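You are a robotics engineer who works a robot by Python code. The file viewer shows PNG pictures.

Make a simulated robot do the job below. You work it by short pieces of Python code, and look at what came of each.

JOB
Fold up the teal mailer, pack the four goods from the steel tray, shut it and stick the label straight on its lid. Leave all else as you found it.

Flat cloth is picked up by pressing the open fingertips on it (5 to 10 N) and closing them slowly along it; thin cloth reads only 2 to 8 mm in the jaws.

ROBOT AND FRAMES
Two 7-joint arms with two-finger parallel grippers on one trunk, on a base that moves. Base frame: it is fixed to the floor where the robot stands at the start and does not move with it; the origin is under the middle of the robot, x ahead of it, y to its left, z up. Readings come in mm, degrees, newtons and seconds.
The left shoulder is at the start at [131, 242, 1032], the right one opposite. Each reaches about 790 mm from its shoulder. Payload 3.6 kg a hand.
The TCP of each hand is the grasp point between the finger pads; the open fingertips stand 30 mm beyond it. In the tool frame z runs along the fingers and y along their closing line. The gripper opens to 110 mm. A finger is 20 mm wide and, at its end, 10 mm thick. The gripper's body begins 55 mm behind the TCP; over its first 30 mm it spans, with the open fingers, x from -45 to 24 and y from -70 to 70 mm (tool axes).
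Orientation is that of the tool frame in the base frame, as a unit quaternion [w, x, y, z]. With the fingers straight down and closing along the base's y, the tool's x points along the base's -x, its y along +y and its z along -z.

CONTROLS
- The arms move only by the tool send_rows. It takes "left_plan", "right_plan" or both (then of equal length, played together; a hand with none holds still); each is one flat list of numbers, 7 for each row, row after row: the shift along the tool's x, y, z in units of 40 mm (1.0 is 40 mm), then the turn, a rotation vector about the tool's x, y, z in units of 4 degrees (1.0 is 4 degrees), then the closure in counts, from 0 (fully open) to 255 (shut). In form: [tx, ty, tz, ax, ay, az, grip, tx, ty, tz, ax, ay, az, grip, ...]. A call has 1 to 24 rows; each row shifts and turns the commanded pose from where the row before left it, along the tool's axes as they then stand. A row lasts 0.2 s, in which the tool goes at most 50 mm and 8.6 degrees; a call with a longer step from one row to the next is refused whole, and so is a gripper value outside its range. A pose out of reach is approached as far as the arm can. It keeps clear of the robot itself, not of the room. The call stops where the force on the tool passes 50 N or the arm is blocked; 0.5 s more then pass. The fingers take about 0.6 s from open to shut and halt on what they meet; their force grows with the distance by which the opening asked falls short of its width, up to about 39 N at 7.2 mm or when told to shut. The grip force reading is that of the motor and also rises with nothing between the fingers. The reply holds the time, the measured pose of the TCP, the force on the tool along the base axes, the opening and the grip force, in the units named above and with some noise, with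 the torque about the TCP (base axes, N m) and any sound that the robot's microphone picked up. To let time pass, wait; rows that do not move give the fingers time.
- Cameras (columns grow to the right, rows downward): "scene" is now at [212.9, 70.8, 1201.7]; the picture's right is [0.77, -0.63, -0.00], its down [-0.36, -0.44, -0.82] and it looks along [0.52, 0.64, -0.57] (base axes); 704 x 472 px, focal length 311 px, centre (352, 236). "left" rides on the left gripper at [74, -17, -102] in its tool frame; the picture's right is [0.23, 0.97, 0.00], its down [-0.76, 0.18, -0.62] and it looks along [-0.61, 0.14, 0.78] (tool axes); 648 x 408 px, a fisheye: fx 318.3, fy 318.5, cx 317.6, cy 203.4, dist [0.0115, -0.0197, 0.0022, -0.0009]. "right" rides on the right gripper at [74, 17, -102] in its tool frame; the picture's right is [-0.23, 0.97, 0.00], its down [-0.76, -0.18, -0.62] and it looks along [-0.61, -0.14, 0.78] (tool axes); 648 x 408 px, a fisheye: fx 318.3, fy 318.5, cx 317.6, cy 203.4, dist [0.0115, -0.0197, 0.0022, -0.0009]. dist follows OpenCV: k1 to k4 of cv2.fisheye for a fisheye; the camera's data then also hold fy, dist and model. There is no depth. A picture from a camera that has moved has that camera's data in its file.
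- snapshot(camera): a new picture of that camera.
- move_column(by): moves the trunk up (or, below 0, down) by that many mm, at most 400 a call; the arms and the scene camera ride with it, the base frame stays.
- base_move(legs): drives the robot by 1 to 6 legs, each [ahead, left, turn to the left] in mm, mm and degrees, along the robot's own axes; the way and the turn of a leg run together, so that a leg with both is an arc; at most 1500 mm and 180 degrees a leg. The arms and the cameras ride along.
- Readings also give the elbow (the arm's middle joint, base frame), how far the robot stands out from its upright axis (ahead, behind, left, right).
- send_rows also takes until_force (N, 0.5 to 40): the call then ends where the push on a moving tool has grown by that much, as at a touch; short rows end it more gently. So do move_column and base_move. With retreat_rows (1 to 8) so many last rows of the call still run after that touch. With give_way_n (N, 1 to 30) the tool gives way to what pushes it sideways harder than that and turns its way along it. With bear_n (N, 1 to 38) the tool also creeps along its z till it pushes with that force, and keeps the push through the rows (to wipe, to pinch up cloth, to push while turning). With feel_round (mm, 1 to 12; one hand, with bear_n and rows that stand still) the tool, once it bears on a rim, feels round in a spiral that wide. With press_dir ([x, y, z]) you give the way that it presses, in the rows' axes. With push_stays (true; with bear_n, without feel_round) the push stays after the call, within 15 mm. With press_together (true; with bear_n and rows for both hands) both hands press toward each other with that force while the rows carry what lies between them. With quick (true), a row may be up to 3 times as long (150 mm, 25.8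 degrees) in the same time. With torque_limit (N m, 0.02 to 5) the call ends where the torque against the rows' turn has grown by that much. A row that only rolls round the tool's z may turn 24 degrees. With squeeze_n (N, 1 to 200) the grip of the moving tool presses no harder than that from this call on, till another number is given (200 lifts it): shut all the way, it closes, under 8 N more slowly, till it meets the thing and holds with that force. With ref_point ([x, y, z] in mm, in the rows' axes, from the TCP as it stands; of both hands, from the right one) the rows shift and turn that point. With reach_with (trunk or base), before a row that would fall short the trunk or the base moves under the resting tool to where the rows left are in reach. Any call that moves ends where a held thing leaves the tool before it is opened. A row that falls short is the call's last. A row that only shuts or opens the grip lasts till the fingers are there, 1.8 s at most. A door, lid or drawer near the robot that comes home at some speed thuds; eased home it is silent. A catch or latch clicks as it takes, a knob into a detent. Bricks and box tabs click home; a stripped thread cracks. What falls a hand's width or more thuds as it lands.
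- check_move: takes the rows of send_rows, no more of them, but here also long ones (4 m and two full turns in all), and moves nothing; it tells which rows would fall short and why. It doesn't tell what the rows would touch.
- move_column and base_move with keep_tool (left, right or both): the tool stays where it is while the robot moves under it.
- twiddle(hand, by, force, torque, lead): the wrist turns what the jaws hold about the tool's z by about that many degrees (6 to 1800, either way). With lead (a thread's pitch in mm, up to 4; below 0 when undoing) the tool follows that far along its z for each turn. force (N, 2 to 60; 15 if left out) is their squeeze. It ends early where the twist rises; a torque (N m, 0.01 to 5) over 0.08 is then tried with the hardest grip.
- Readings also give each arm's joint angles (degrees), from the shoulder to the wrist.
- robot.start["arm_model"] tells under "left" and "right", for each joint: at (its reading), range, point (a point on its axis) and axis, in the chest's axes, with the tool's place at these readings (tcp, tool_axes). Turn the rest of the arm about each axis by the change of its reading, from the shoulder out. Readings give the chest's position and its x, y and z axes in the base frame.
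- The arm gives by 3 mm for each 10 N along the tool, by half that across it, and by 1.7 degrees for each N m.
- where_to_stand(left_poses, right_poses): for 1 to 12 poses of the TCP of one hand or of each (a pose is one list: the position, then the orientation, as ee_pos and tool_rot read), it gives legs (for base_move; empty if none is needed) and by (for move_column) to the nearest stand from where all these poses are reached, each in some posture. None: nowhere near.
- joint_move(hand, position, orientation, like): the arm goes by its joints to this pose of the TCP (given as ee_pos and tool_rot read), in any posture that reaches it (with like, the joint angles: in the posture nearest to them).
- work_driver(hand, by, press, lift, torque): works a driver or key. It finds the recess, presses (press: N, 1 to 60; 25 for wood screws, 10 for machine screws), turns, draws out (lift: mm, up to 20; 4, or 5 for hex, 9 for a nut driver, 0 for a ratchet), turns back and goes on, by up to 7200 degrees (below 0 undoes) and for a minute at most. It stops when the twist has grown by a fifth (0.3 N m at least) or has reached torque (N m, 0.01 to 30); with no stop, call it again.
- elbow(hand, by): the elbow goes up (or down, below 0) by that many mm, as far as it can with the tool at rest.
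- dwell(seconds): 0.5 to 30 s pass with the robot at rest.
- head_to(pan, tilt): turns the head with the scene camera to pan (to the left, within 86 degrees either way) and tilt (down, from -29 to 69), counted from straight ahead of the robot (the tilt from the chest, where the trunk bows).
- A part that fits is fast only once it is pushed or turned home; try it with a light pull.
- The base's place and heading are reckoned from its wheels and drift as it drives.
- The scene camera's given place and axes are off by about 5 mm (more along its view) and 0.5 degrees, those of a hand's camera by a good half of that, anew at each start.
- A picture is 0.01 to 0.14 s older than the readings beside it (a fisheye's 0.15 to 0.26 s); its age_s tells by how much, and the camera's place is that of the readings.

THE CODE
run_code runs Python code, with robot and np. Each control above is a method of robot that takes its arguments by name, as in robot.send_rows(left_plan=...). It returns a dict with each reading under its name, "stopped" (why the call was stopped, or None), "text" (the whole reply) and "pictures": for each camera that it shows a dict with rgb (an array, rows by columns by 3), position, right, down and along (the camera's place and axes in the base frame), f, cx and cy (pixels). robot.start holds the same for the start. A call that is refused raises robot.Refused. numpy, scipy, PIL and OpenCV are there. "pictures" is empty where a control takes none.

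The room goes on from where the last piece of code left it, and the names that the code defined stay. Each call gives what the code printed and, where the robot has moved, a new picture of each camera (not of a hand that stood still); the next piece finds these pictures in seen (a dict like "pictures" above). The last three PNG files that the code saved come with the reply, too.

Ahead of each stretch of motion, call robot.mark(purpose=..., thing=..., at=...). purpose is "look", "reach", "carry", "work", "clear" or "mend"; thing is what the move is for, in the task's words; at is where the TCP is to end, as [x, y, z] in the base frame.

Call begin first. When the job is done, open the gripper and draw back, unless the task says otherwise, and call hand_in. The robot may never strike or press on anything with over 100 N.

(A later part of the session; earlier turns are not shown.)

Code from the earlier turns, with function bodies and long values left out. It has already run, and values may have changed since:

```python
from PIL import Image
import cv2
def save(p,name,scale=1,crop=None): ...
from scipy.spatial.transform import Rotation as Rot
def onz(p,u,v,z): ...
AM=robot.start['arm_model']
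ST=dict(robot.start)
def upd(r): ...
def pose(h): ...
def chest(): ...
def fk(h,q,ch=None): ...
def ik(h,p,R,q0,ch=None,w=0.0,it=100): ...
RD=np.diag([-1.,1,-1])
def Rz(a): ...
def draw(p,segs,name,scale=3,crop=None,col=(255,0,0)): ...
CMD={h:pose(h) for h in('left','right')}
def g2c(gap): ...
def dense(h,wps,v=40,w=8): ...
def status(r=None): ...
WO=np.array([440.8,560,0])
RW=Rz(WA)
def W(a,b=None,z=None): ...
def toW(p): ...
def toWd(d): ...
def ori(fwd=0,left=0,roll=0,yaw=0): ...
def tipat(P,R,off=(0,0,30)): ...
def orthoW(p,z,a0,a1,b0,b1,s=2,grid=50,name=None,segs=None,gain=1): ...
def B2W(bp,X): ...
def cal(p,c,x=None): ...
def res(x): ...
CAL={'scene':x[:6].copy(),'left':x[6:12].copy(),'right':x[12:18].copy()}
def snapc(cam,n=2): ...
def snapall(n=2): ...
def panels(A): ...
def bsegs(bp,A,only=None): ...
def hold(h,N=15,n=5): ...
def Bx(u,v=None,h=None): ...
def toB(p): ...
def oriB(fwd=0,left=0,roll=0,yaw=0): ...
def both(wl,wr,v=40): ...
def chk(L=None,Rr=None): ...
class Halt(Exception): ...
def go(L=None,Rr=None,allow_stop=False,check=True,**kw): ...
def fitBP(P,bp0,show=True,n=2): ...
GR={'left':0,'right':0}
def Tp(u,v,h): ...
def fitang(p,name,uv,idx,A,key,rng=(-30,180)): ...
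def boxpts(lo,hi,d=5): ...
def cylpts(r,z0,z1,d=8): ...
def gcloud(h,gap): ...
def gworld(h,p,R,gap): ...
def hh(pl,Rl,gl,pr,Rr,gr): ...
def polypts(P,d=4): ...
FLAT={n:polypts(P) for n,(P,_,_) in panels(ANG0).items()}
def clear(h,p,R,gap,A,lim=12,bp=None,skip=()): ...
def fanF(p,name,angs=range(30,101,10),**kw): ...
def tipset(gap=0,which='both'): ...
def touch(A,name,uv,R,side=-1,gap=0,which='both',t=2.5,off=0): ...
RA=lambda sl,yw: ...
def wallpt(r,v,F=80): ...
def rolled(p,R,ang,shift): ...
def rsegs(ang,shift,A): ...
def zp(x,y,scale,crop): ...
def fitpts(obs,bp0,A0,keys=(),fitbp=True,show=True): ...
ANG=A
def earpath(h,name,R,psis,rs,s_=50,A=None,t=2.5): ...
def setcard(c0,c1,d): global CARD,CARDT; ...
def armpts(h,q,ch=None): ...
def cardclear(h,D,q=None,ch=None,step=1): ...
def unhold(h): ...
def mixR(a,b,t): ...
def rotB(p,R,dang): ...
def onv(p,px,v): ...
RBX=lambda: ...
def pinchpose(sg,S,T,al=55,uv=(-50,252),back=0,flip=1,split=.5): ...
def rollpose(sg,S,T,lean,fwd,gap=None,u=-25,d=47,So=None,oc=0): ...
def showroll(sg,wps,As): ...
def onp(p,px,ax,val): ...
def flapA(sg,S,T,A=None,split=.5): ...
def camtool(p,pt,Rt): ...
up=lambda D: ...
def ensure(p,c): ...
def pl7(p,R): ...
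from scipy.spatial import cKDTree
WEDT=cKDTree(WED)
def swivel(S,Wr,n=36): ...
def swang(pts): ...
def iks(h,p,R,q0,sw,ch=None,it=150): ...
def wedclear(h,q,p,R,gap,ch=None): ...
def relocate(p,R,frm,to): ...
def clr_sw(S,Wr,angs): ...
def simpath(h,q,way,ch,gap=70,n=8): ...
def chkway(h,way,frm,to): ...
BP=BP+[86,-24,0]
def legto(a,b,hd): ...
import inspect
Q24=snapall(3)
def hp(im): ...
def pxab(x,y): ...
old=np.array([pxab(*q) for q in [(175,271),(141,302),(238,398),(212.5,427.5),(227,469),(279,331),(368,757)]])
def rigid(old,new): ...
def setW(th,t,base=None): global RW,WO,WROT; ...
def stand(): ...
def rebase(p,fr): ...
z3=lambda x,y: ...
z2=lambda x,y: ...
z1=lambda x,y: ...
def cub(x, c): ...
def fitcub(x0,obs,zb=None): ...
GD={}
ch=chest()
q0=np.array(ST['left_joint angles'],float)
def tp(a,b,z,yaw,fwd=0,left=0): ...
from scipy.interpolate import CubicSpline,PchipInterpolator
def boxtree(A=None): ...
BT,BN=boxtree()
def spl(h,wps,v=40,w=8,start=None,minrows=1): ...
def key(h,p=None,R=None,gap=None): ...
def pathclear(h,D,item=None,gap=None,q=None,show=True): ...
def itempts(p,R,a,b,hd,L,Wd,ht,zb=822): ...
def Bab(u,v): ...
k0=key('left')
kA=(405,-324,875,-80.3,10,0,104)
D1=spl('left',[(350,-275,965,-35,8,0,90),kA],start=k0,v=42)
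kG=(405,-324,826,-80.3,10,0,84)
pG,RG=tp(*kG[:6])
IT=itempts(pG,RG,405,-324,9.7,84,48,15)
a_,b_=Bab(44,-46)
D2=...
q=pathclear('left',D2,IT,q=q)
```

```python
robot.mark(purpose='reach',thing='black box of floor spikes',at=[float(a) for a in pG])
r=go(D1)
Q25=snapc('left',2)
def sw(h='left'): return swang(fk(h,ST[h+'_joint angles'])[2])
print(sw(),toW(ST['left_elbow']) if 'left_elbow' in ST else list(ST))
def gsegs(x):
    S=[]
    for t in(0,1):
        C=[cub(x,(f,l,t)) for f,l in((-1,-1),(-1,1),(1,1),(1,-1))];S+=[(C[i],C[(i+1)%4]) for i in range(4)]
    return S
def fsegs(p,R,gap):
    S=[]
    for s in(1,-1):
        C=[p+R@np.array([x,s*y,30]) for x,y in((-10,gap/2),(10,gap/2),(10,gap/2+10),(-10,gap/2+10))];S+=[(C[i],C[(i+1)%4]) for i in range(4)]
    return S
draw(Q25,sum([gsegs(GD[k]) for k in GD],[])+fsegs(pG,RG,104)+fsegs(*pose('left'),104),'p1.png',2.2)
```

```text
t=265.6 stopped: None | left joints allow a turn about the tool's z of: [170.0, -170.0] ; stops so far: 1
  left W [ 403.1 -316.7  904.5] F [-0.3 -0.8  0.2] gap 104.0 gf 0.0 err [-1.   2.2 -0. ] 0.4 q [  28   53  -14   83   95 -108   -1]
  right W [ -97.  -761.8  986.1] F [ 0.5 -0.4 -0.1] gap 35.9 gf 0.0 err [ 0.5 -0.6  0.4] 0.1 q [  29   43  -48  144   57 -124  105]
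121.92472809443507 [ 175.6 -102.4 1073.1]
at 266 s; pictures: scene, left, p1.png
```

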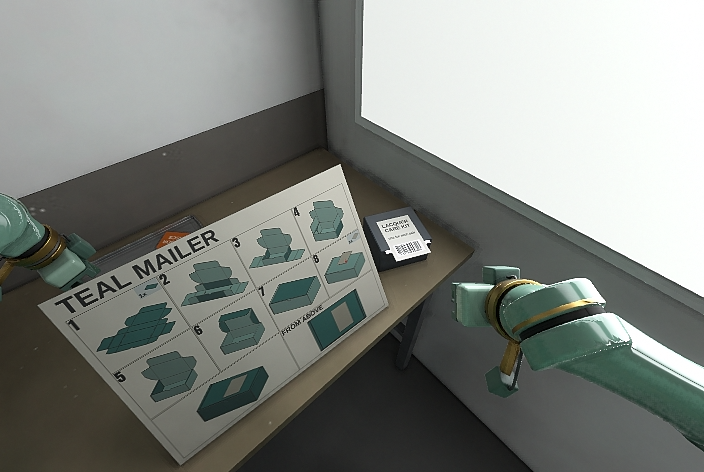

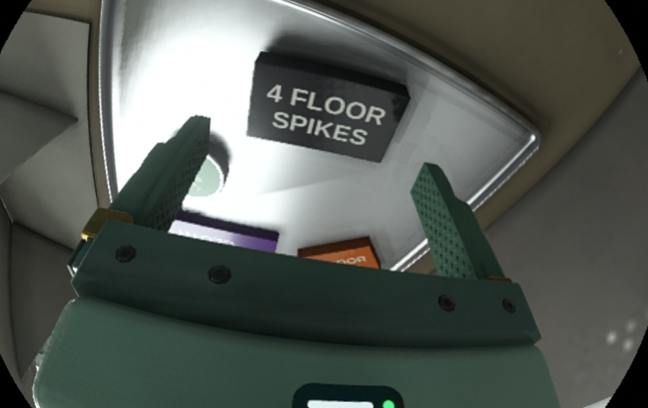

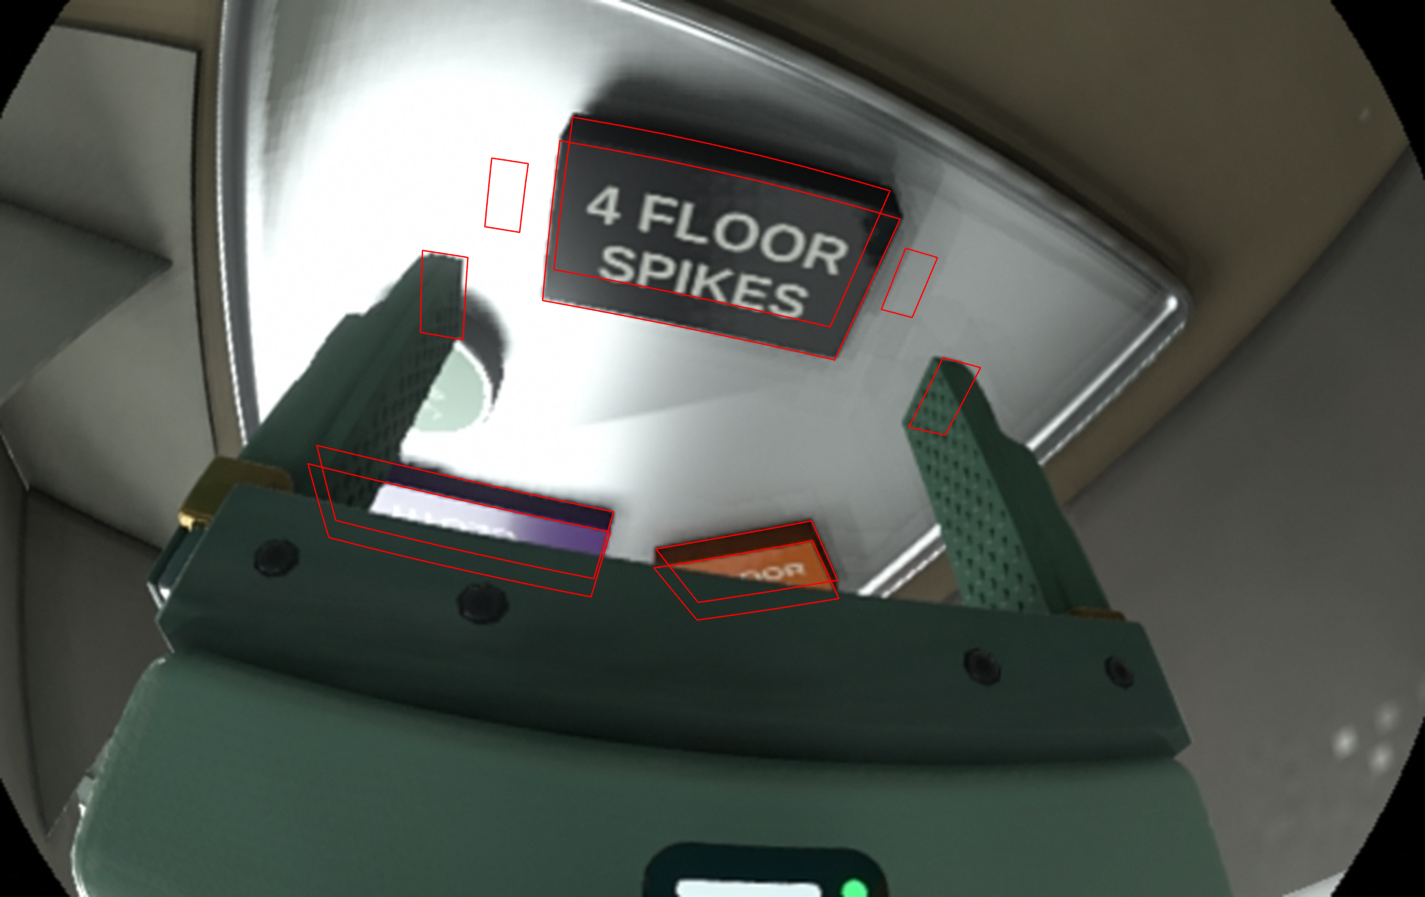

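```python
kG=(405,-324.5,827,-80.3,10,0,100);pG,RG=tp(*kG[:6])
r=go(dense('left',[(pG+[0,0,12],RG,g2c(102),1),(pG,RG,g2c(100),1)]),quiet=True)
r=go([(pG,RG,255)],squeeze_n=16)
```

```text
t=268.0 stopped: None | left joints allow a turn about the tool's z of: [160.0, -180.0] ; stops so far: 1
  left W [ 403.4 -318.4  855.9] F [-0.9  0.   0.6] gap 84.6 gf 15.3 err [-0.7  1.  -0.6] 0.3 q [  26   49  -14   78   88 -101   -8]
  right W [ -97.1 -762.   985.9] F [ 0.2 -0.3 -0.4] gap 35.9 gf 0.1 err [ 0.4 -0.8  0.2] 0.1 q [  29   43  -48  144   57 -124  105]
at 268 s; pictures: scene, left
```

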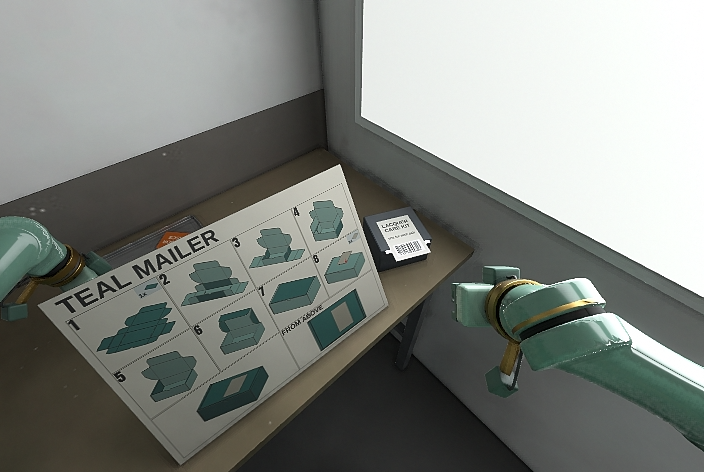

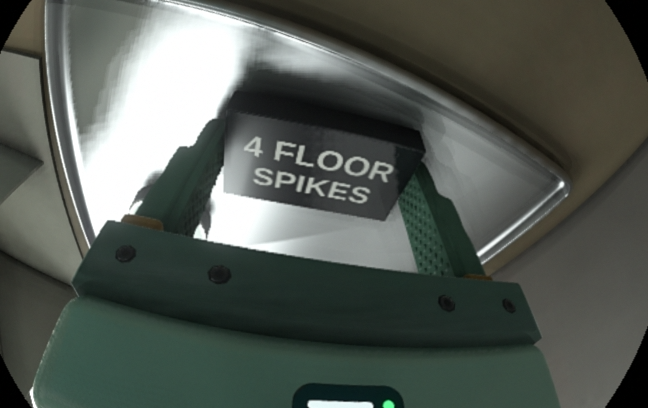

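```python
a_,b_=Bab(43,-45)
def shut(D,g=255): return [(p,R,g) for p,R,_ in D]
robot.mark(purpose='carry',thing='black box of floor spikes',at=[float(a) for a in tp(a_,b_,828,0,10)[0]])
D2=shut(spl('left',[(399,-319,865,-78,10,0,84),(305,-252,925,-45,10,0,84),(232,-150,935,-14,10,0,84),(a_-12,b_-22,930,0.2,10,0,84),(a_-4,b_,905,0.2,10,0,84)],start=kG,v=42))
q=pathclear('left',D2,IT,gap=84)
r=go(D2);print(sw())
Q26=snapc('left',2)
xb=[a_,b_,90.2,84.6,48.4,823,15]
draw(Q26,bsegs(BP,ANG,['base','F','B','PL','PR','IL','IR'])+gsegs(xb),'p1.png',2.2)
```

```text
[ 398 -318  866] box 61 cam/DR card 103 f- arm 98 sw 121
[ 377 -304  893] box 49 cam/DR card 85 f- arm 101 sw 115
[ 354 -289  907] box 56 cam/DR card 67 f- arm 92 sw 108
[ 332 -274  917] box 71 body/DR card 51 f- arm 77 sw 102
[ 310 -257  924] box 53 body/DR card 43 f- arm 69 sw 98
[ 289 -237  928] box 42 f+/DR card 43 f- arm 69 sw 101
[ 267 -216  931] box 33 f+/DR card 51 f- arm 77 sw 104
[ 246 -191  934] box 38 f+/DR card 71 f- arm 95 sw 106
[ 233 -160  935] box 36 item/DR card 100 f- arm 122 sw 107
[ 233 -120  935] box 30 item/IR card 140 f- arm 159 sw 109
[235 -79 933] box 29 item/PR card 181 f- arm 197 sw 110
[238 -38 931] box 26 item/IR card 222 f- arm 235 sw 111
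[247 -10 905] box 17 f-/IR card 248 f- arm 262 sw 114
t=271.1 stopped: None | left joints allow a turn about the tool's z of: [230.0, -120.0] ; stops so far: 1
  left W [240.1  -8.9 933.6] F [ 0.2 -0.5 -1.7] gap 84.6 gf 15.3 err [-1.8  1.5 -0.9] 0.2 q [ -45   33   64  118   94 -113   53]
  right W [ -97.1 -761.7  986. ] F [ 0.3 -0.1 -0.4] gap 35.9 gf 0.0 err [ 0.4 -0.5  0.3] 0.1 q [  29   42  -47  144   57 -125  105]
115.75563593594879
at 271 s; pictures: scene, left, p1.png
```

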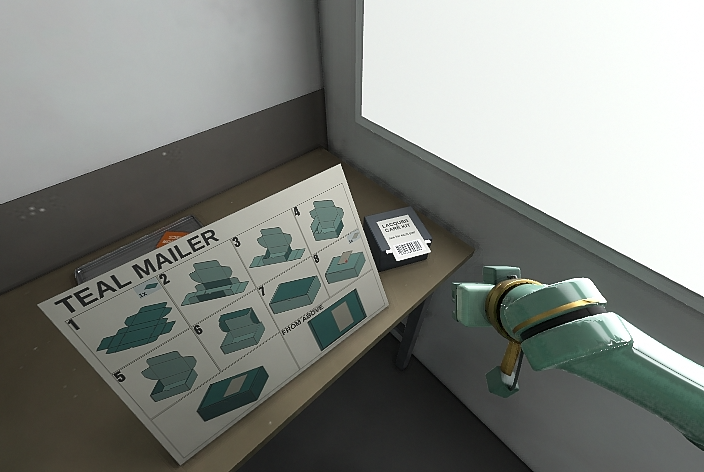

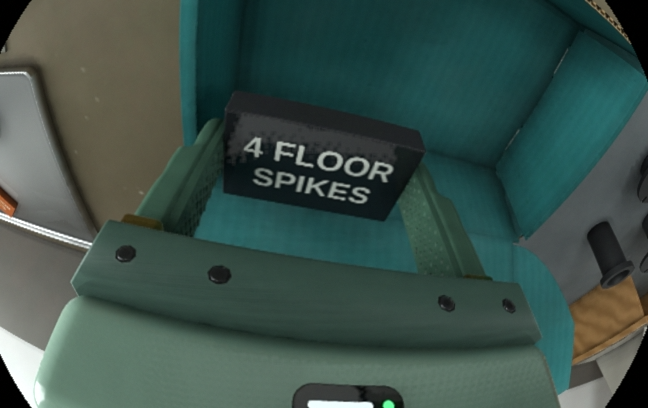

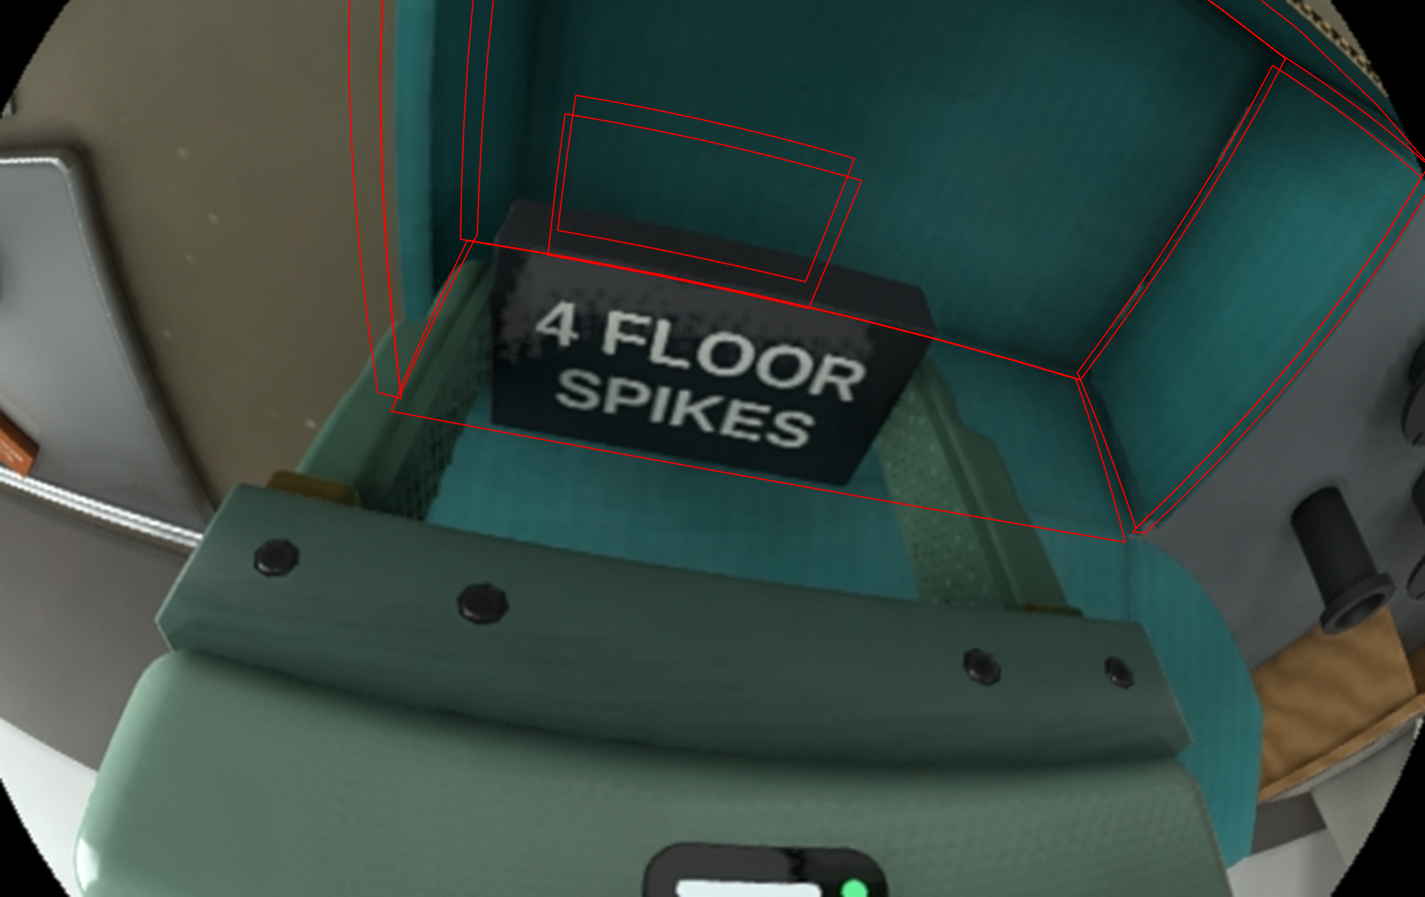

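```python
i1=orthoW(Q26,899,110,320,-110,180,s=3,gain=2.0);i2=orthoW(Q26,823,110,320,-110,180,s=3,gain=2.5)
i3=orthoW(Q24['left'],899,110,320,-110,180,s=3,gain=2.0);i4=orthoW(Q24['left'],823,110,320,-110,180,s=3,gain=2.5)
Image.fromarray(np.vstack([np.hstack([i1,i2]),np.hstack([i3,i4])])).save('p1.png')
print(toW(Q26['position']),BP)
g=(255*(Q26['rgb']/255.)**0.55).astype(np.uint8);save(g,'p2.png',2.2)
```

```text
[ 148.   -24.8 1018.9] [208.   34.5   0.2]
at 271 s; pictures: p1.png, p2.png
```

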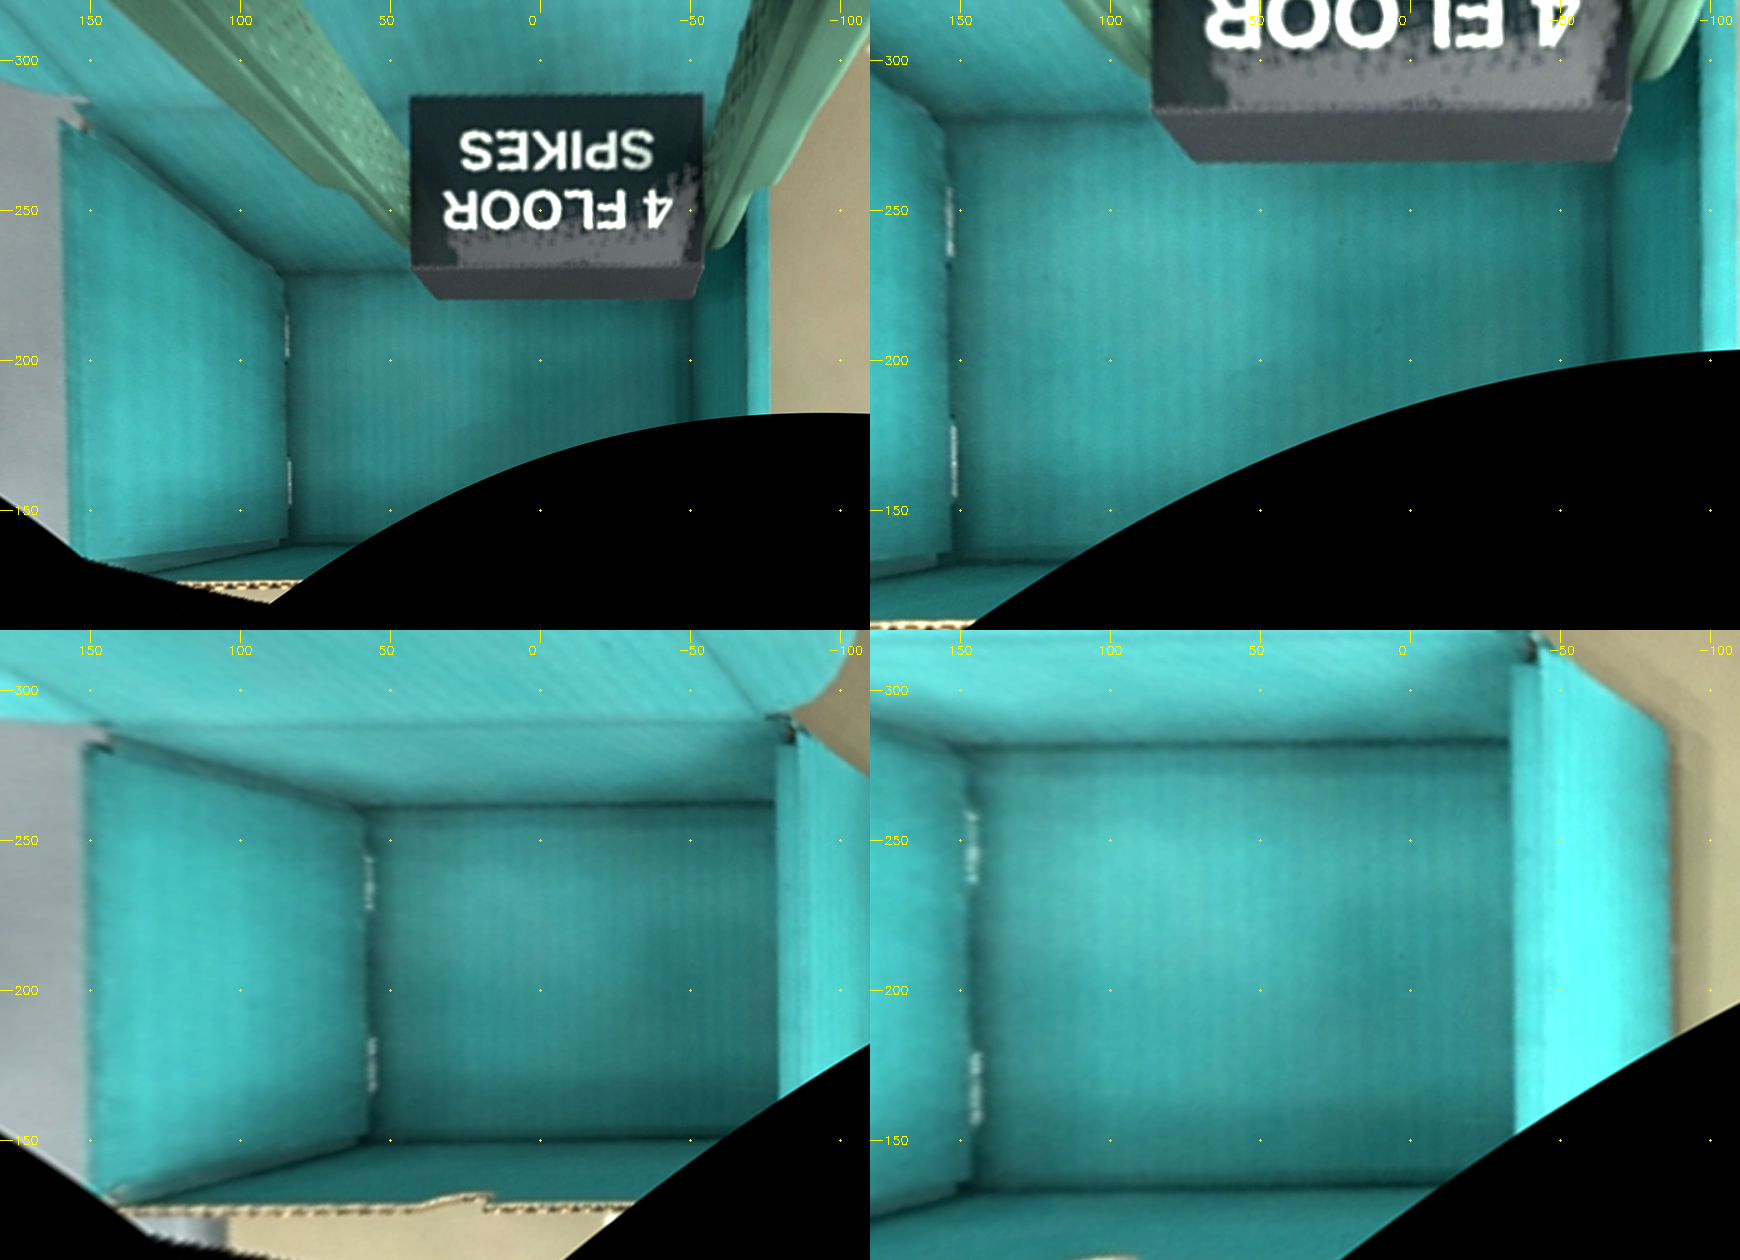

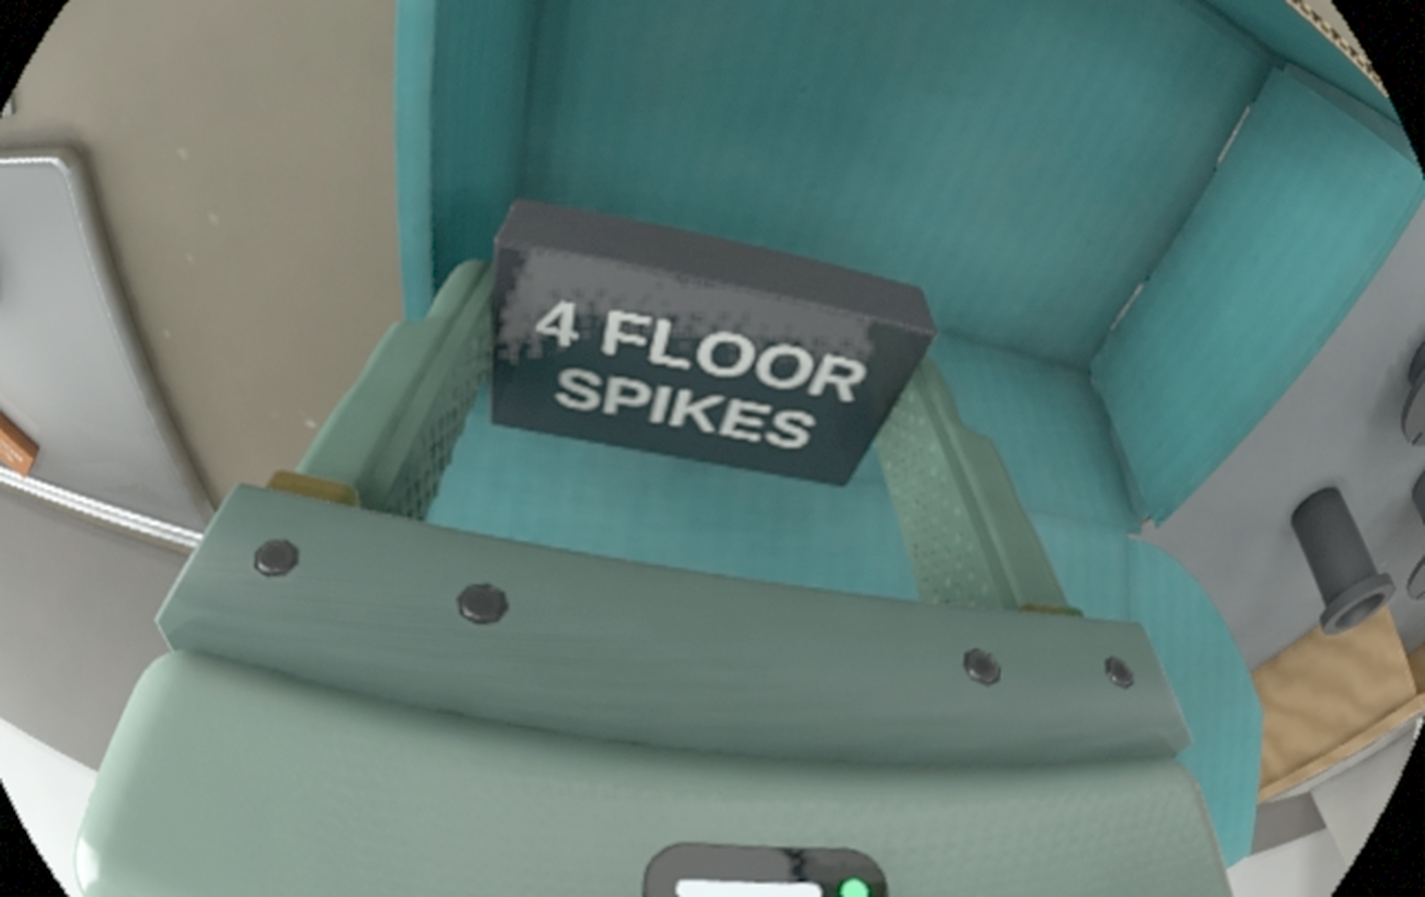

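```python
for q in[(182,153),(213,218),(190,258),(167,333),(311,423)]: print(toW(onz(Q26,*zp(*q,2.2,(0,0)),820.5)).round(1))
print(old.round(1))
for q in[(675,52),(678,117),(627,147),(543,216),(662,326),(706,293)]: print(toW(onz(Q24['left'],*zp(*q,2.2,(0,0)),820.5)).round(1))
print(CAL, ST['robot x, y, heading'], Q26.get('age_s'))
```

```text
[ 263.5 -202.5  820.5]
[ 292.2 -192.7  820.5]
[ 313.6 -210.7  820.5]
[ 360.4 -240.1  820.5]
[ 404.9 -166.2  820.5]
[[ 406.1 -175.4]
 [ 383.9 -151.1]
 [ 315.4 -220.4]
 [ 294.3 -202.1]
 [ 264.6 -212.5]
 [ 363.2 -249.6]
 [  58.9 -313.2]]
[ 264.9 -212.7  820.5]
[ 293.8 -202.2  820.5]
[ 314.9 -220.   820.5]
[ 361.6 -250.3  820.5]
[ 406.4 -175.7  820.5]
[ 379.2 -160.   820.5]
{'scene': array([ 1. , -1.7,  7.6,  0. ,  0.1,  0.2]), 'left': array([ 1.9, -3.2,  0.9, -0.5, -0.2, -0.1]), 'right': array([ 2.1,  0.2,  0.9,  0.5,  0.2, -0. ])} [160.2, 210.9, -47.0] 0.207
at 271 s; pictures: none, as the robot has not moved
```

```python
Q27=snapall(2)
def shift(a,b,box):
    x0,y0,x1,y1=box;A=a['rgb'].mean(2)[y0:y1,x0:x1].astype(np.float32);B=b['rgb'].mean(2)[y0:y1,x0:x1].astype(np.float32)
    return np.round(cv2.phaseCorrelate(A,B,cv2.createHanningWindow((x1-x0,y1-y0),cv2.CV_32F))[0],2)
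print(shift(Q26,Q27['left'],(20,20,150,150)),shift(Q26,Q27['left'],(520,150,640,300)),toW(Q27['left']['position']),toW(Q26['position']),Q27['left'].get('age_s'))
print('scene',shift(Q24['scene'],Q27['scene'],(150,200,380,400)),Q24['scene']['position'],Q27['scene']['position'],Q24['scene']['along'],Q27['scene']['along'])
print('right',shift(Q24['right'],Q27['right'],(330,20,620,220)))
p,R,_,_=fk('left',ST['left_joint angles']);print(p-pose('left')[0]);print(ST['clock'])
```

```text
[0.5 0.4] [-0.   0.1] [ 148.   -24.8 1018.9] [ 148.   -24.8 1018.9] 0.207
scene [ 0.8 -0.3] [ 257.4  101.3 1387.1] [ 257.7  102.5 1386.8] [ 0.5 -0.5 -0.7] [ 0.5 -0.5 -0.7]
right [0.2 0.3]
[ 0.2 -0.6 -0.1]
271.1
at 271 s; pictures: none, as the robot has not moved
```

```python
r=upd(robot.dwell(seconds=0.5));status(r)
Q27=snapall(2)
print(shift(Q26,Q27['left'],(20,20,150,150)),shift(Q26,Q27['left'],(520,150,640,300)),toW(Q27['left']['position']),toW(Q26['position']),Q27['left'].get('age_s'))
print('scene',shift(Q24['scene'],Q27['scene'],(150,200,380,400)))
draw(Q27['left'],bsegs(BP,ANG,['base','F','B','PL','PR','IL','IR'])+gsegs(xb),'p1.png',2.2)
```

```text
t=271.6 stopped: None | stops so far: 1
  left W [240.6  -9.1 932.9] F [-0.2  0.  -1.3] gap 84.6 gf 15.1 err [-1.3  1.2 -1.6] 0.2 q [ -45   33   64  118   94 -113   53]
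  right W [ -97.  -761.8  986. ] F [-0.7  0.2  0. ] gap 35.9 gf 0.0 err [ 0.5 -0.6  0.3] 0.1 q [  29   42  -47  144   57 -125  105]
[-4.5  0.8] [-1.1 -1.1] [ 147.5  -24.3 1018.9] [ 148.   -24.8 1018.9] 0.218
scene [ 0.5 -0.3]
at 272 s; pictures: scene, p1.png
```

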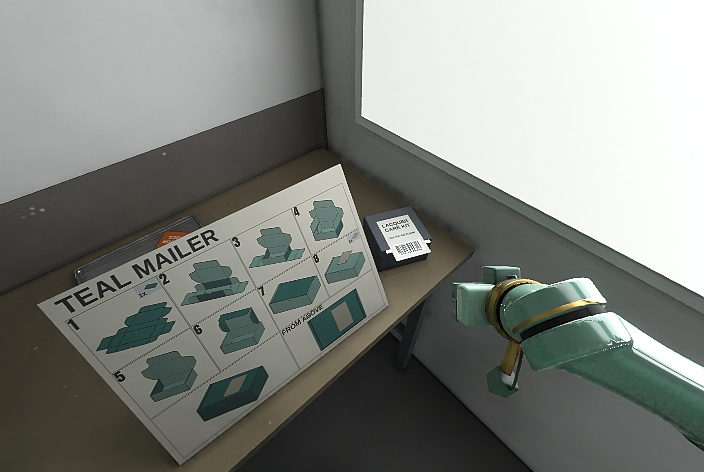

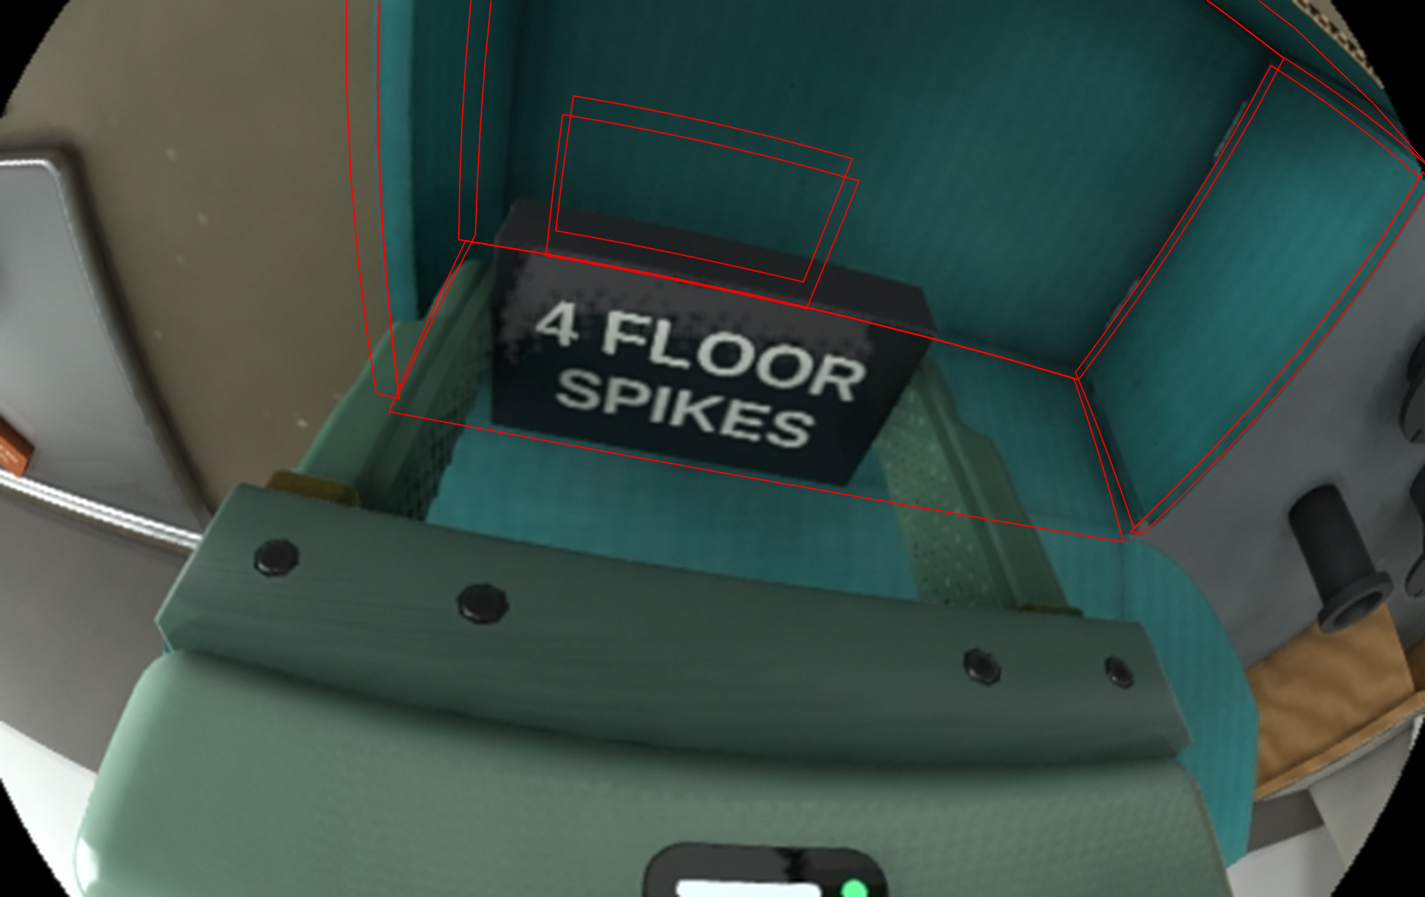

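```python
p=Q27['left']
for q in[(171,155),(202,218),(302,422)]: print(toW(onz(p,*zp(*q,2.2,(0,0)),820.5)).round(1))
i1=orthoW(p,899,110,320,-110,180,s=3,gain=2.0);i2=orthoW(p,823,110,320,-110,180,s=3,gain=2.5)
Image.fromarray(np.hstack([i1,i2])).save('p1.png')
```

```text
[ 264.3 -207.8  820.5]
[ 292.3 -197.9  820.5]
[ 405.3 -170.8  820.5]
at 272 s; pictures: p1.png
```

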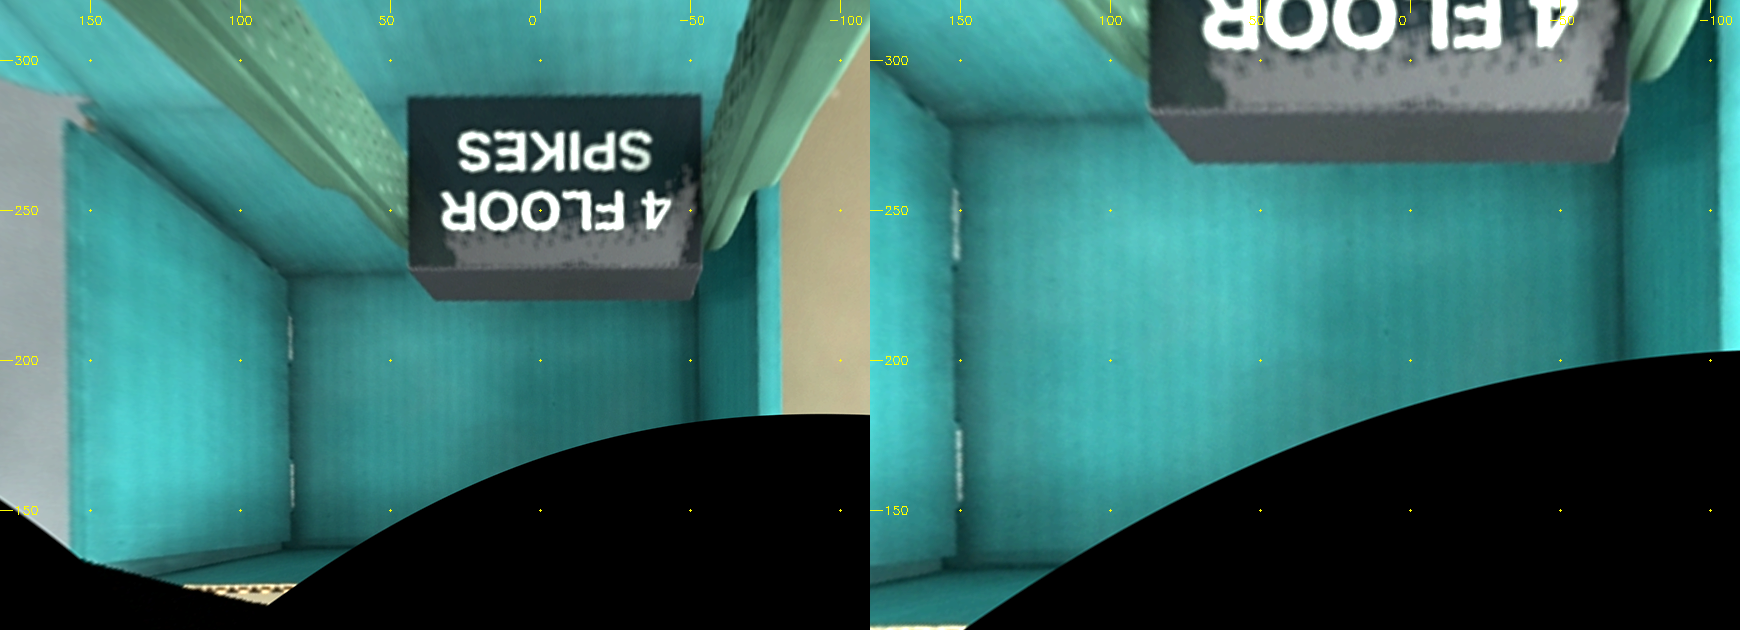

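```python
BP=np.array([206.5,40,0.4]);BT,BN=boxtree()
a_,b_=Bab(43,-45);print(a_,b_)
robot.mark(purpose='carry',thing='black box of floor spikes',at=[float(a) for a in tp(a_,b_,827,0,10)[0]])
D=shut(spl('left',[(a_+1,b_-1,880,0.4,10,0,84),(a_+1,b_-1,835,0.4,10,0,84)],start=key('left'),v=28))
r=go(D,quiet=True)
r=go(shut(dense('left',[(*tp(a_+1,b_-1,824,0.4,10),255,3)])),until_force=3.5)
print(key('left',*pose('left')))
```

```text
249.81310883374013 -4.698709188930406
t=274.1 stopped: stopped in row 3 (left hand): the force on the tool changed by as much as was asked; the commanded pose now lies on the row's line, as far along as the tool got | left joints allow a turn about the tool's z of: [210.0, -360.0] ; stops so far: 1 ; stopped in row 3 (left hand): the force on the tool changed by as much as was asked; the commanded pose now lies on the row's line, as far along as the tool got
  left W [245.8  -4.6 855.5] F [ 0.   0.2 -1.6] gap 84.6 gf 15.0 err [0. 0. 0.] 0.3 q [ -36   27   55  108   80 -104   41]
  right W [ -97.1 -761.8  985.9] F [-0.3 -0.1 -0.1] gap 35.9 gf 0.0 err [ 0.4 -0.6  0.2] 0.1 q [  29   42  -48  144   57 -125  105]
(np.float64(250.9889695167145), np.float64(-4.655527854673965), np.float64(825.9447987437026), np.float64(0.6796910145080822), np.float64(9.877027968621755), np.float64(-0.178940703559371), 0.0)
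at 274 s; pictures: scene, left
```

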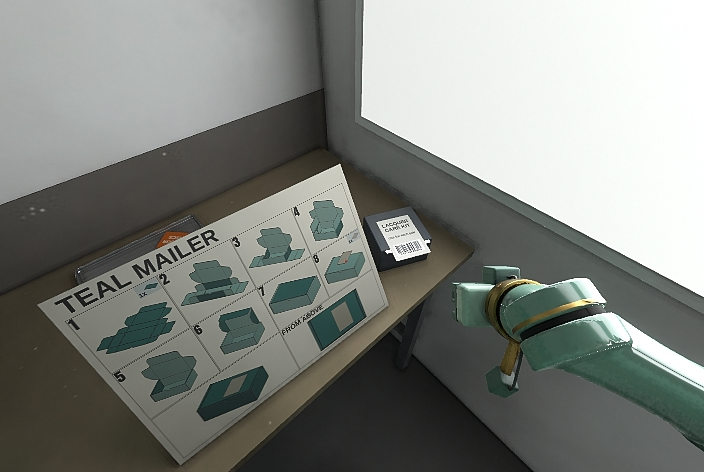

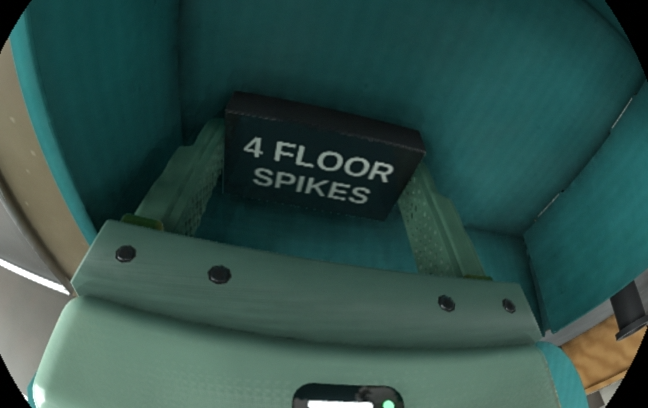

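```python
k=key('left',gap=91)
kM=(305,-245,945,-20,0,0,76)
Dout=spl('left',[(k[0]-2,k[1],880,0.4,10,0,91),(k[0]-10,k[1]-25,928,-2,8,0,88),(228,-150,940,-10,3,0,80),kM],start=k,v=42)
q=pathclear('left',Dout);print(q.round())
for s_ in(95,85,75):
    q2,e=iks('left',*tp(*kM[:6]),q,s_);print('sw',s_,q2.round(),e,toW(fk('left',q2)[2][3]).round(),toW(fk('left',q)[2][3]).round())
    for nm,way in[('tin',[(345,-360,905,-20,0,0,74),(337,-407,870,-20,0,0,74),(337,-407,825,-20,0,0,74)]),('orange',[(420,-380,905,-40,12,0,90),(486,-472,870,-46,15,0,90),(486,-472,827,-46,15,0,90)]),('purple',[(380,-380,905,0,0,0,74),(399,-492,870,7,0,0,74),(399,-492,825,7,0,0,74)]),('box',[(228,-150,940,-10,0,0,80),(180,60,930,0,0,0,60),(180,104,826,0,0,0,60)])]:
        D=spl('left',way,start=kM);qq=q2;cl=[]
        for p,R,g in D: qq,e=ik('left',p,R,qq);cl.append(wedclear('left',qq,p,R,74)[:2])
        print('  ',nm,np.min(cl,0),qq.round(),round(swang(fk('left',qq)[2])),round(e,1))
```

```text
[250  -5 866] box 8 f-/PR card 249 f- arm 266 sw 119
[246 -11 905] box 8 f-/IR card 245 f- arm 262 sw 117
[239 -39 930] box 29 f-/PR card 220 f- arm 236 sw 113
[234 -78 936] box 51 f+/IR card 181 f- arm 197 sw 110
[ 229 -118  938] box 37 f+/PR card 142 f- arm 158 sw 107
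[ 229 -158  941] box 48 f+/SR card 103 f- arm 119 sw 103
[ 245 -193  943] box 48 f+/DR card 71 f- arm 87 sw 99
[ 273 -221  944] box 44 f+/DR card 52 f- arm 73 sw 94
[ 305 -245  945] box 57 f+/DR card 56 body arm 77 sw 83
[-36.  89.  28. 114. 111. -93.  73.]
sw 95 [  -8.   79.    7.  114.  112. -107.   78.] 0.026358915600705128 [ 152.    1. 1179.] [ 162.   -1. 1228.]
   tin [3 4] [  36.   41.  -30.   85.   87. -117.   79.] 126 0.0
   orange [-17  53] [ 58.  27. -27.  38.  65. -84.  13.] 140 0.2
   purple [-34  27] [  57.   25.  -37.   49.   77. -107.   90.] 134 0.1
   box [78 58] [ -23.   20.   78.   95.   84. -135.   25.] 144 0.0
sw 85 [-21.  87.  14. 114. 111. -96.  74.] 0.2651055487098166 [ 160.    0. 1219.] [ 162.   -1. 1228.]
   tin [71  4] [-64. 145.  17.  85. 135. -36.  53.] 29 45.7
   orange [77 53] [-64. 145.  20.  53. 162. -35.  -5.] 31 189.6
   purple [79 27] [-64. 145.  26.  60. 152. -51.  71.] 37 172.1
   box [78 58] [ -23.   20.   78.   95.   84. -135.   25.] 144 0.0
sw 75 [ -3.  95.  -9. 114. 112. -85.  71.] 0.026018258898786686 [ 168.   -8. 1258.] [ 162.   -1. 1228.]
   tin [3 4] [  36.   41.  -30.   85.   87. -116.   79.] 125 0.0
   orange [-17  53] [ 58.  27. -27.  38.  65. -84.  13.] 140 0.2
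   purple [-34  27] [  57.   26.  -37.   49.   77. -107.   90.] 133 0.1
   box [78 58] [  57.  117. -122.   95.  127.  -28.    1.] 23 0.1
at 274 s; pictures: none, as the robot has not moved
```

```python
def simD(D,q,gap=74,item=None):
    cl=[];dq=0;em=0;bx=[]
    for p,R,g in D:
        q1,e=ik('left',p,R,q);dq=max(dq,np.abs(q1-q).max());q=q1;em=max(em,e);cl.append(wedclear('left',q,p,R,gap)[:2])
        G=gworld('left',p,R,gap)
        if item is not None:G['item']=p+item@R.T
        bx.append(min(BT.query(v)[0].min() for v in G.values()))
    return q,'card arm/hand %s box %.0f q %s sw %.0f dq %.0f e %.0f n %d'%(np.min(cl,0),min(bx),q.round().astype(int),swang(fk('left',q)[2]),dq,em,len(D))
kM=(372,-335,895,-35,4,0,76)
Dout=spl('left',[(k[0]-2,k[1],880,0.4,10,0,91),(k[0]-10,k[1]-25,924,-2,10,0,88),(228,-150,930,-10,10,0,80),(300,-248,922,-25,8,0,76),kM],start=k,v=42)
q1,s=simD(Dout,np.array(ST['left_joint angles'],float));print(s)
for s_ in(95,80,65,55):
    q,e=iks('left',*tp(*kM[:6]),q1,s_);print('sw',s_,q.round(),round(e,1),toW(fk('left',q)[2][3]).round(),toW(fk('left',q1)[2][3]).round())
    kk=kM
    at,bt=Bab(-28,63);ao,bo=Bab(44,54);ap,bp_=Bab(-26,4)
    for nm,way in[('tin',[(340,-402,865,-35,0,0,74),(337,-407,825,-35,0,0,74)]),
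        ('box',[(340,-395,870,-35,0,0,54),(330,-300,915,-25,0,0,54),(232,-150,935,-10,0,0,54),(at,bt-30,925,0,0,0,54),(at,bt,880,0,0,0,54),(at,bt,826,0,0,0,54)]),
        ('orange',[(at,bt,880,0,0,0,60),(at+5,bt-40,928,0,0,0,60),(232,-150,935,-10,3,0,70),(330,-275,925,-25,8,0,80),(440,-410,895,-40,13,0,90),(486,-472,865,-46,15,0,90),(486,-472,827,-46,15,0,90)]),
        ('box',[(478,-462,870,-46,15,0,70),(330,-275,925,-25,15,0,70),(232,-150,935,-10,15,0,70),(ao-20,bo-30,928,0,15,0,70),(ao,bo,880,0,15,0,70),(ao,bo,827,0,15,0,70)]),
        ('purple',[(ao-8,bo,880,0,15,0,76),(ao-20,bo-40,928,0,12,0,76),(232,-150,935,0,6,0,76),(330,-275,925,4,0,0,76),(392,-440,895,7,0,0,76),(399,-492,860,7,0,0,76),(399,-492,825,7,0,0,76)]),
        ('box',[(399,-485,870,7,0,0,57),(370,-300,915,20,0,0,57),(232,-150,935,60,0,0,57),(ap,bp_-20,925,90,0,0,57),(ap,bp_,880,90,0,0,57),(ap,bp_,826,90,0,0,57)])]:
        D=spl('left',way,start=kk);q,s=simD(D,q,way[-1][6]);kk=way[-1];print('   ',nm,s)
```

```text
card arm/hand [59 43] box 15 q [  33   57  -25   94   98 -115   61] sw 115 dq 30 e 0 n 12
sw 95 [ 52.  68. -57.  94. 101. -96.  58.] 0.2 [ 207.  -83. 1156.] [ 185.  -96. 1092.]
    tin card arm/hand [26  9] box 171 q [ 52  52 -61  85  95 -97  63] sw 101 dq 5 e 0 n 4
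    box card arm/hand [39 15] box 9 q [  68  121 -126   96  116  -36   10] sw 33 dq 10 e 0 n 17
    orange card arm/hand [-1 42] box 1 q [ 62  32 -47  38  79 -78  15] sw 121 dq 16 e 0 n 20
    box card arm/hand [25 40] box 6 q [ 15 109 -99  94  62  13  61] sw 1 dq 15 e 0 n 20
    purple card arm/hand [72 22] box 6 q [-64 145  26  60 152 -51  71] sw 37 dq 24 e 172 n 20
    box card arm/hand [87 29] box 8 q [ 21 112 -98 106 128 -11  96] sw 9 dq 10 e 123 n 19
sw 80 [ 82.  71. -95.  94. 105. -81.  55.] 0.1 [ 220.  -89. 1206.] [ 185.  -96. 1092.]
    tin card arm/hand [39  9] box 171 q [ 76  55 -97  85 102 -78  61] sw 79 dq 5 e 0 n 4
    box card arm/hand [54 15] box 9 q [ 102  137 -126   96  100  -69   23] sw 70 dq 8 e 0 n 17
    orange card arm/hand [29 42] box 1 q [ 75  36 -90  38 107 -63  14] sw 84 dq 16 e 0 n 20
    box card arm/hand [55 40] box 6 q [  97  131 -129   94   94  -43   20] sw 61 dq 15 e 0 n 20
    purple card arm/hand [ 9 22] box 6 q [ 71  33 -79  49 103 -88  90] sw 95 dq 10 e 0 n 20
    box card arm/hand [34 29] box 8 q [  79  124 -126  106   97  -46  124] sw 46 dq 10 e 0 n 19
sw 65 [ 109.   67. -131.   94.  110.  -67.   51.] 0.2 [ 230. -107. 1253.] [ 185.  -96. 1092.]
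    tin card arm/hand [51  9] box 171 q [  97   50 -130   85  111  -60   56] sw 58 dq 5 e 0 n 4
    box card arm/hand [67 15] box 9 q [ 117  145 -122   96   96  -87   26] sw 89 dq 11 e 2 n 17
    orange card arm/hand [39 42] box 1 q [  80   35 -107   38  119  -58   12] sw 69 dq 16 e 0 n 20
    box card arm/hand [55 40] box 6 q [ 115  141 -125   94   89  -64   21] sw 85 dq 15 e 0 n 20
    purple card arm/hand [31 22] box 6 q [  80   33 -101   49  115  -78   87] sw 77 dq 10 e 0 n 20
    box card arm/hand [58 29] box 8 q [ 106  138 -128  106   93  -75  127] sw 76 dq 10 e 0 n 19
sw 55 [ 119.   61. -145.   94.  114.  -58.   47.] 21.9 [ 234. -127. 1283.] [ 185.  -96. 1092.]
    tin card arm/hand [55  9] box 171 q [ 103   45 -142   85  116  -52   52] sw 48 dq 5 e 0 n 4
    box card arm/hand [70 15] box 9 q [ 117  145 -122   96   96  -87   26] sw 89 dq 15 e 2 n 17
    orange card arm/hand [39 42] box 1 q [  80   35 -107   38  119  -58   12] sw 69 dq 16 e 0 n 20
    box card arm/hand [55 40] box 6 q [ 115  141 -125   94   89  -64   21] sw 85 dq 15 e 0 n 20
    purple card arm/hand [31 22] box 6 q [  80   33 -101   49  115  -78   87] sw 77 dq 10 e 0 n 20
    box card arm/hand [58 29] box 8 q [ 106  138 -128  106   93  -75  127] sw 76 dq 10 e 0 n 19
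at 274 s; pictures: none, as the robot has not moved
```

```python
robot.mark(purpose='clear',thing='black box of floor spikes',at=[float(a) for a in tp(k[0]-10,k[1]-25,924,-2,10)[0]])
p,R=CMD['left'];r=go([(p,R,g2c(91))],quiet=True);print(ST['left_finger_gap'])
kM=(365,-345,890,-55,3,0,74)
Dout=spl('left',[(k[0]-3,k[1]+1,880,0.4,10,0,91),(k[0]-11,k[1]-20,924,-2,10,0,88),(228,-150,930,-15,10,0,80),(300,-250,922,-35,8,0,76),kM],start=k,v=40)
print(simD(Dout,np.array(ST['left_joint angles'],float))[1])
robot.mark(purpose='reach',thing='tin of lacquer balm',at=[float(a) for a in tp(337,-407,825,-65)[0]])
r=go(Dout);print(sw(),toW(ST['left_elbow']))
q2,e=iks('left',*tp(*kM[:6]),ST['left_joint angles'],72);print(q2.round(),toW(fk('left',q2)[2][3])-toW(fk('left',ST['left_joint angles'])[2][3]))
```

```text
95.4
card arm/hand [61 43] box 17 q [  33   56  -25   93   99 -116   42] sw 116 dq 29 e 0 n 12
t=278.5 stopped: None | left joints allow a turn about the tool's z of: [210.0, -130.0] ; stops so far: 1
  left W [ 364.3 -344.9  918.6] F [0.7 0.1 0.7] gap 74.4 gf 0.0 err [ 0.2 -1.2 -1.4] 0.4 q [  32   55  -24   93   98 -117   42]
  right W [ -96.9 -762.3  985.8] F [ 0.6 -0.9 -0.3] gap 35.9 gf 0.2 err [ 0.6 -1.   0.1] 0.2 q [  29   43  -48  144   57 -124  105]
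117.40908034342134 [ 184.4 -105.6 1086.3]
[  96.   68. -114.   93.  109.  -74.   33.] [ 45.6   0.5 145.7]
at 278 s; pictures: scene, left
```

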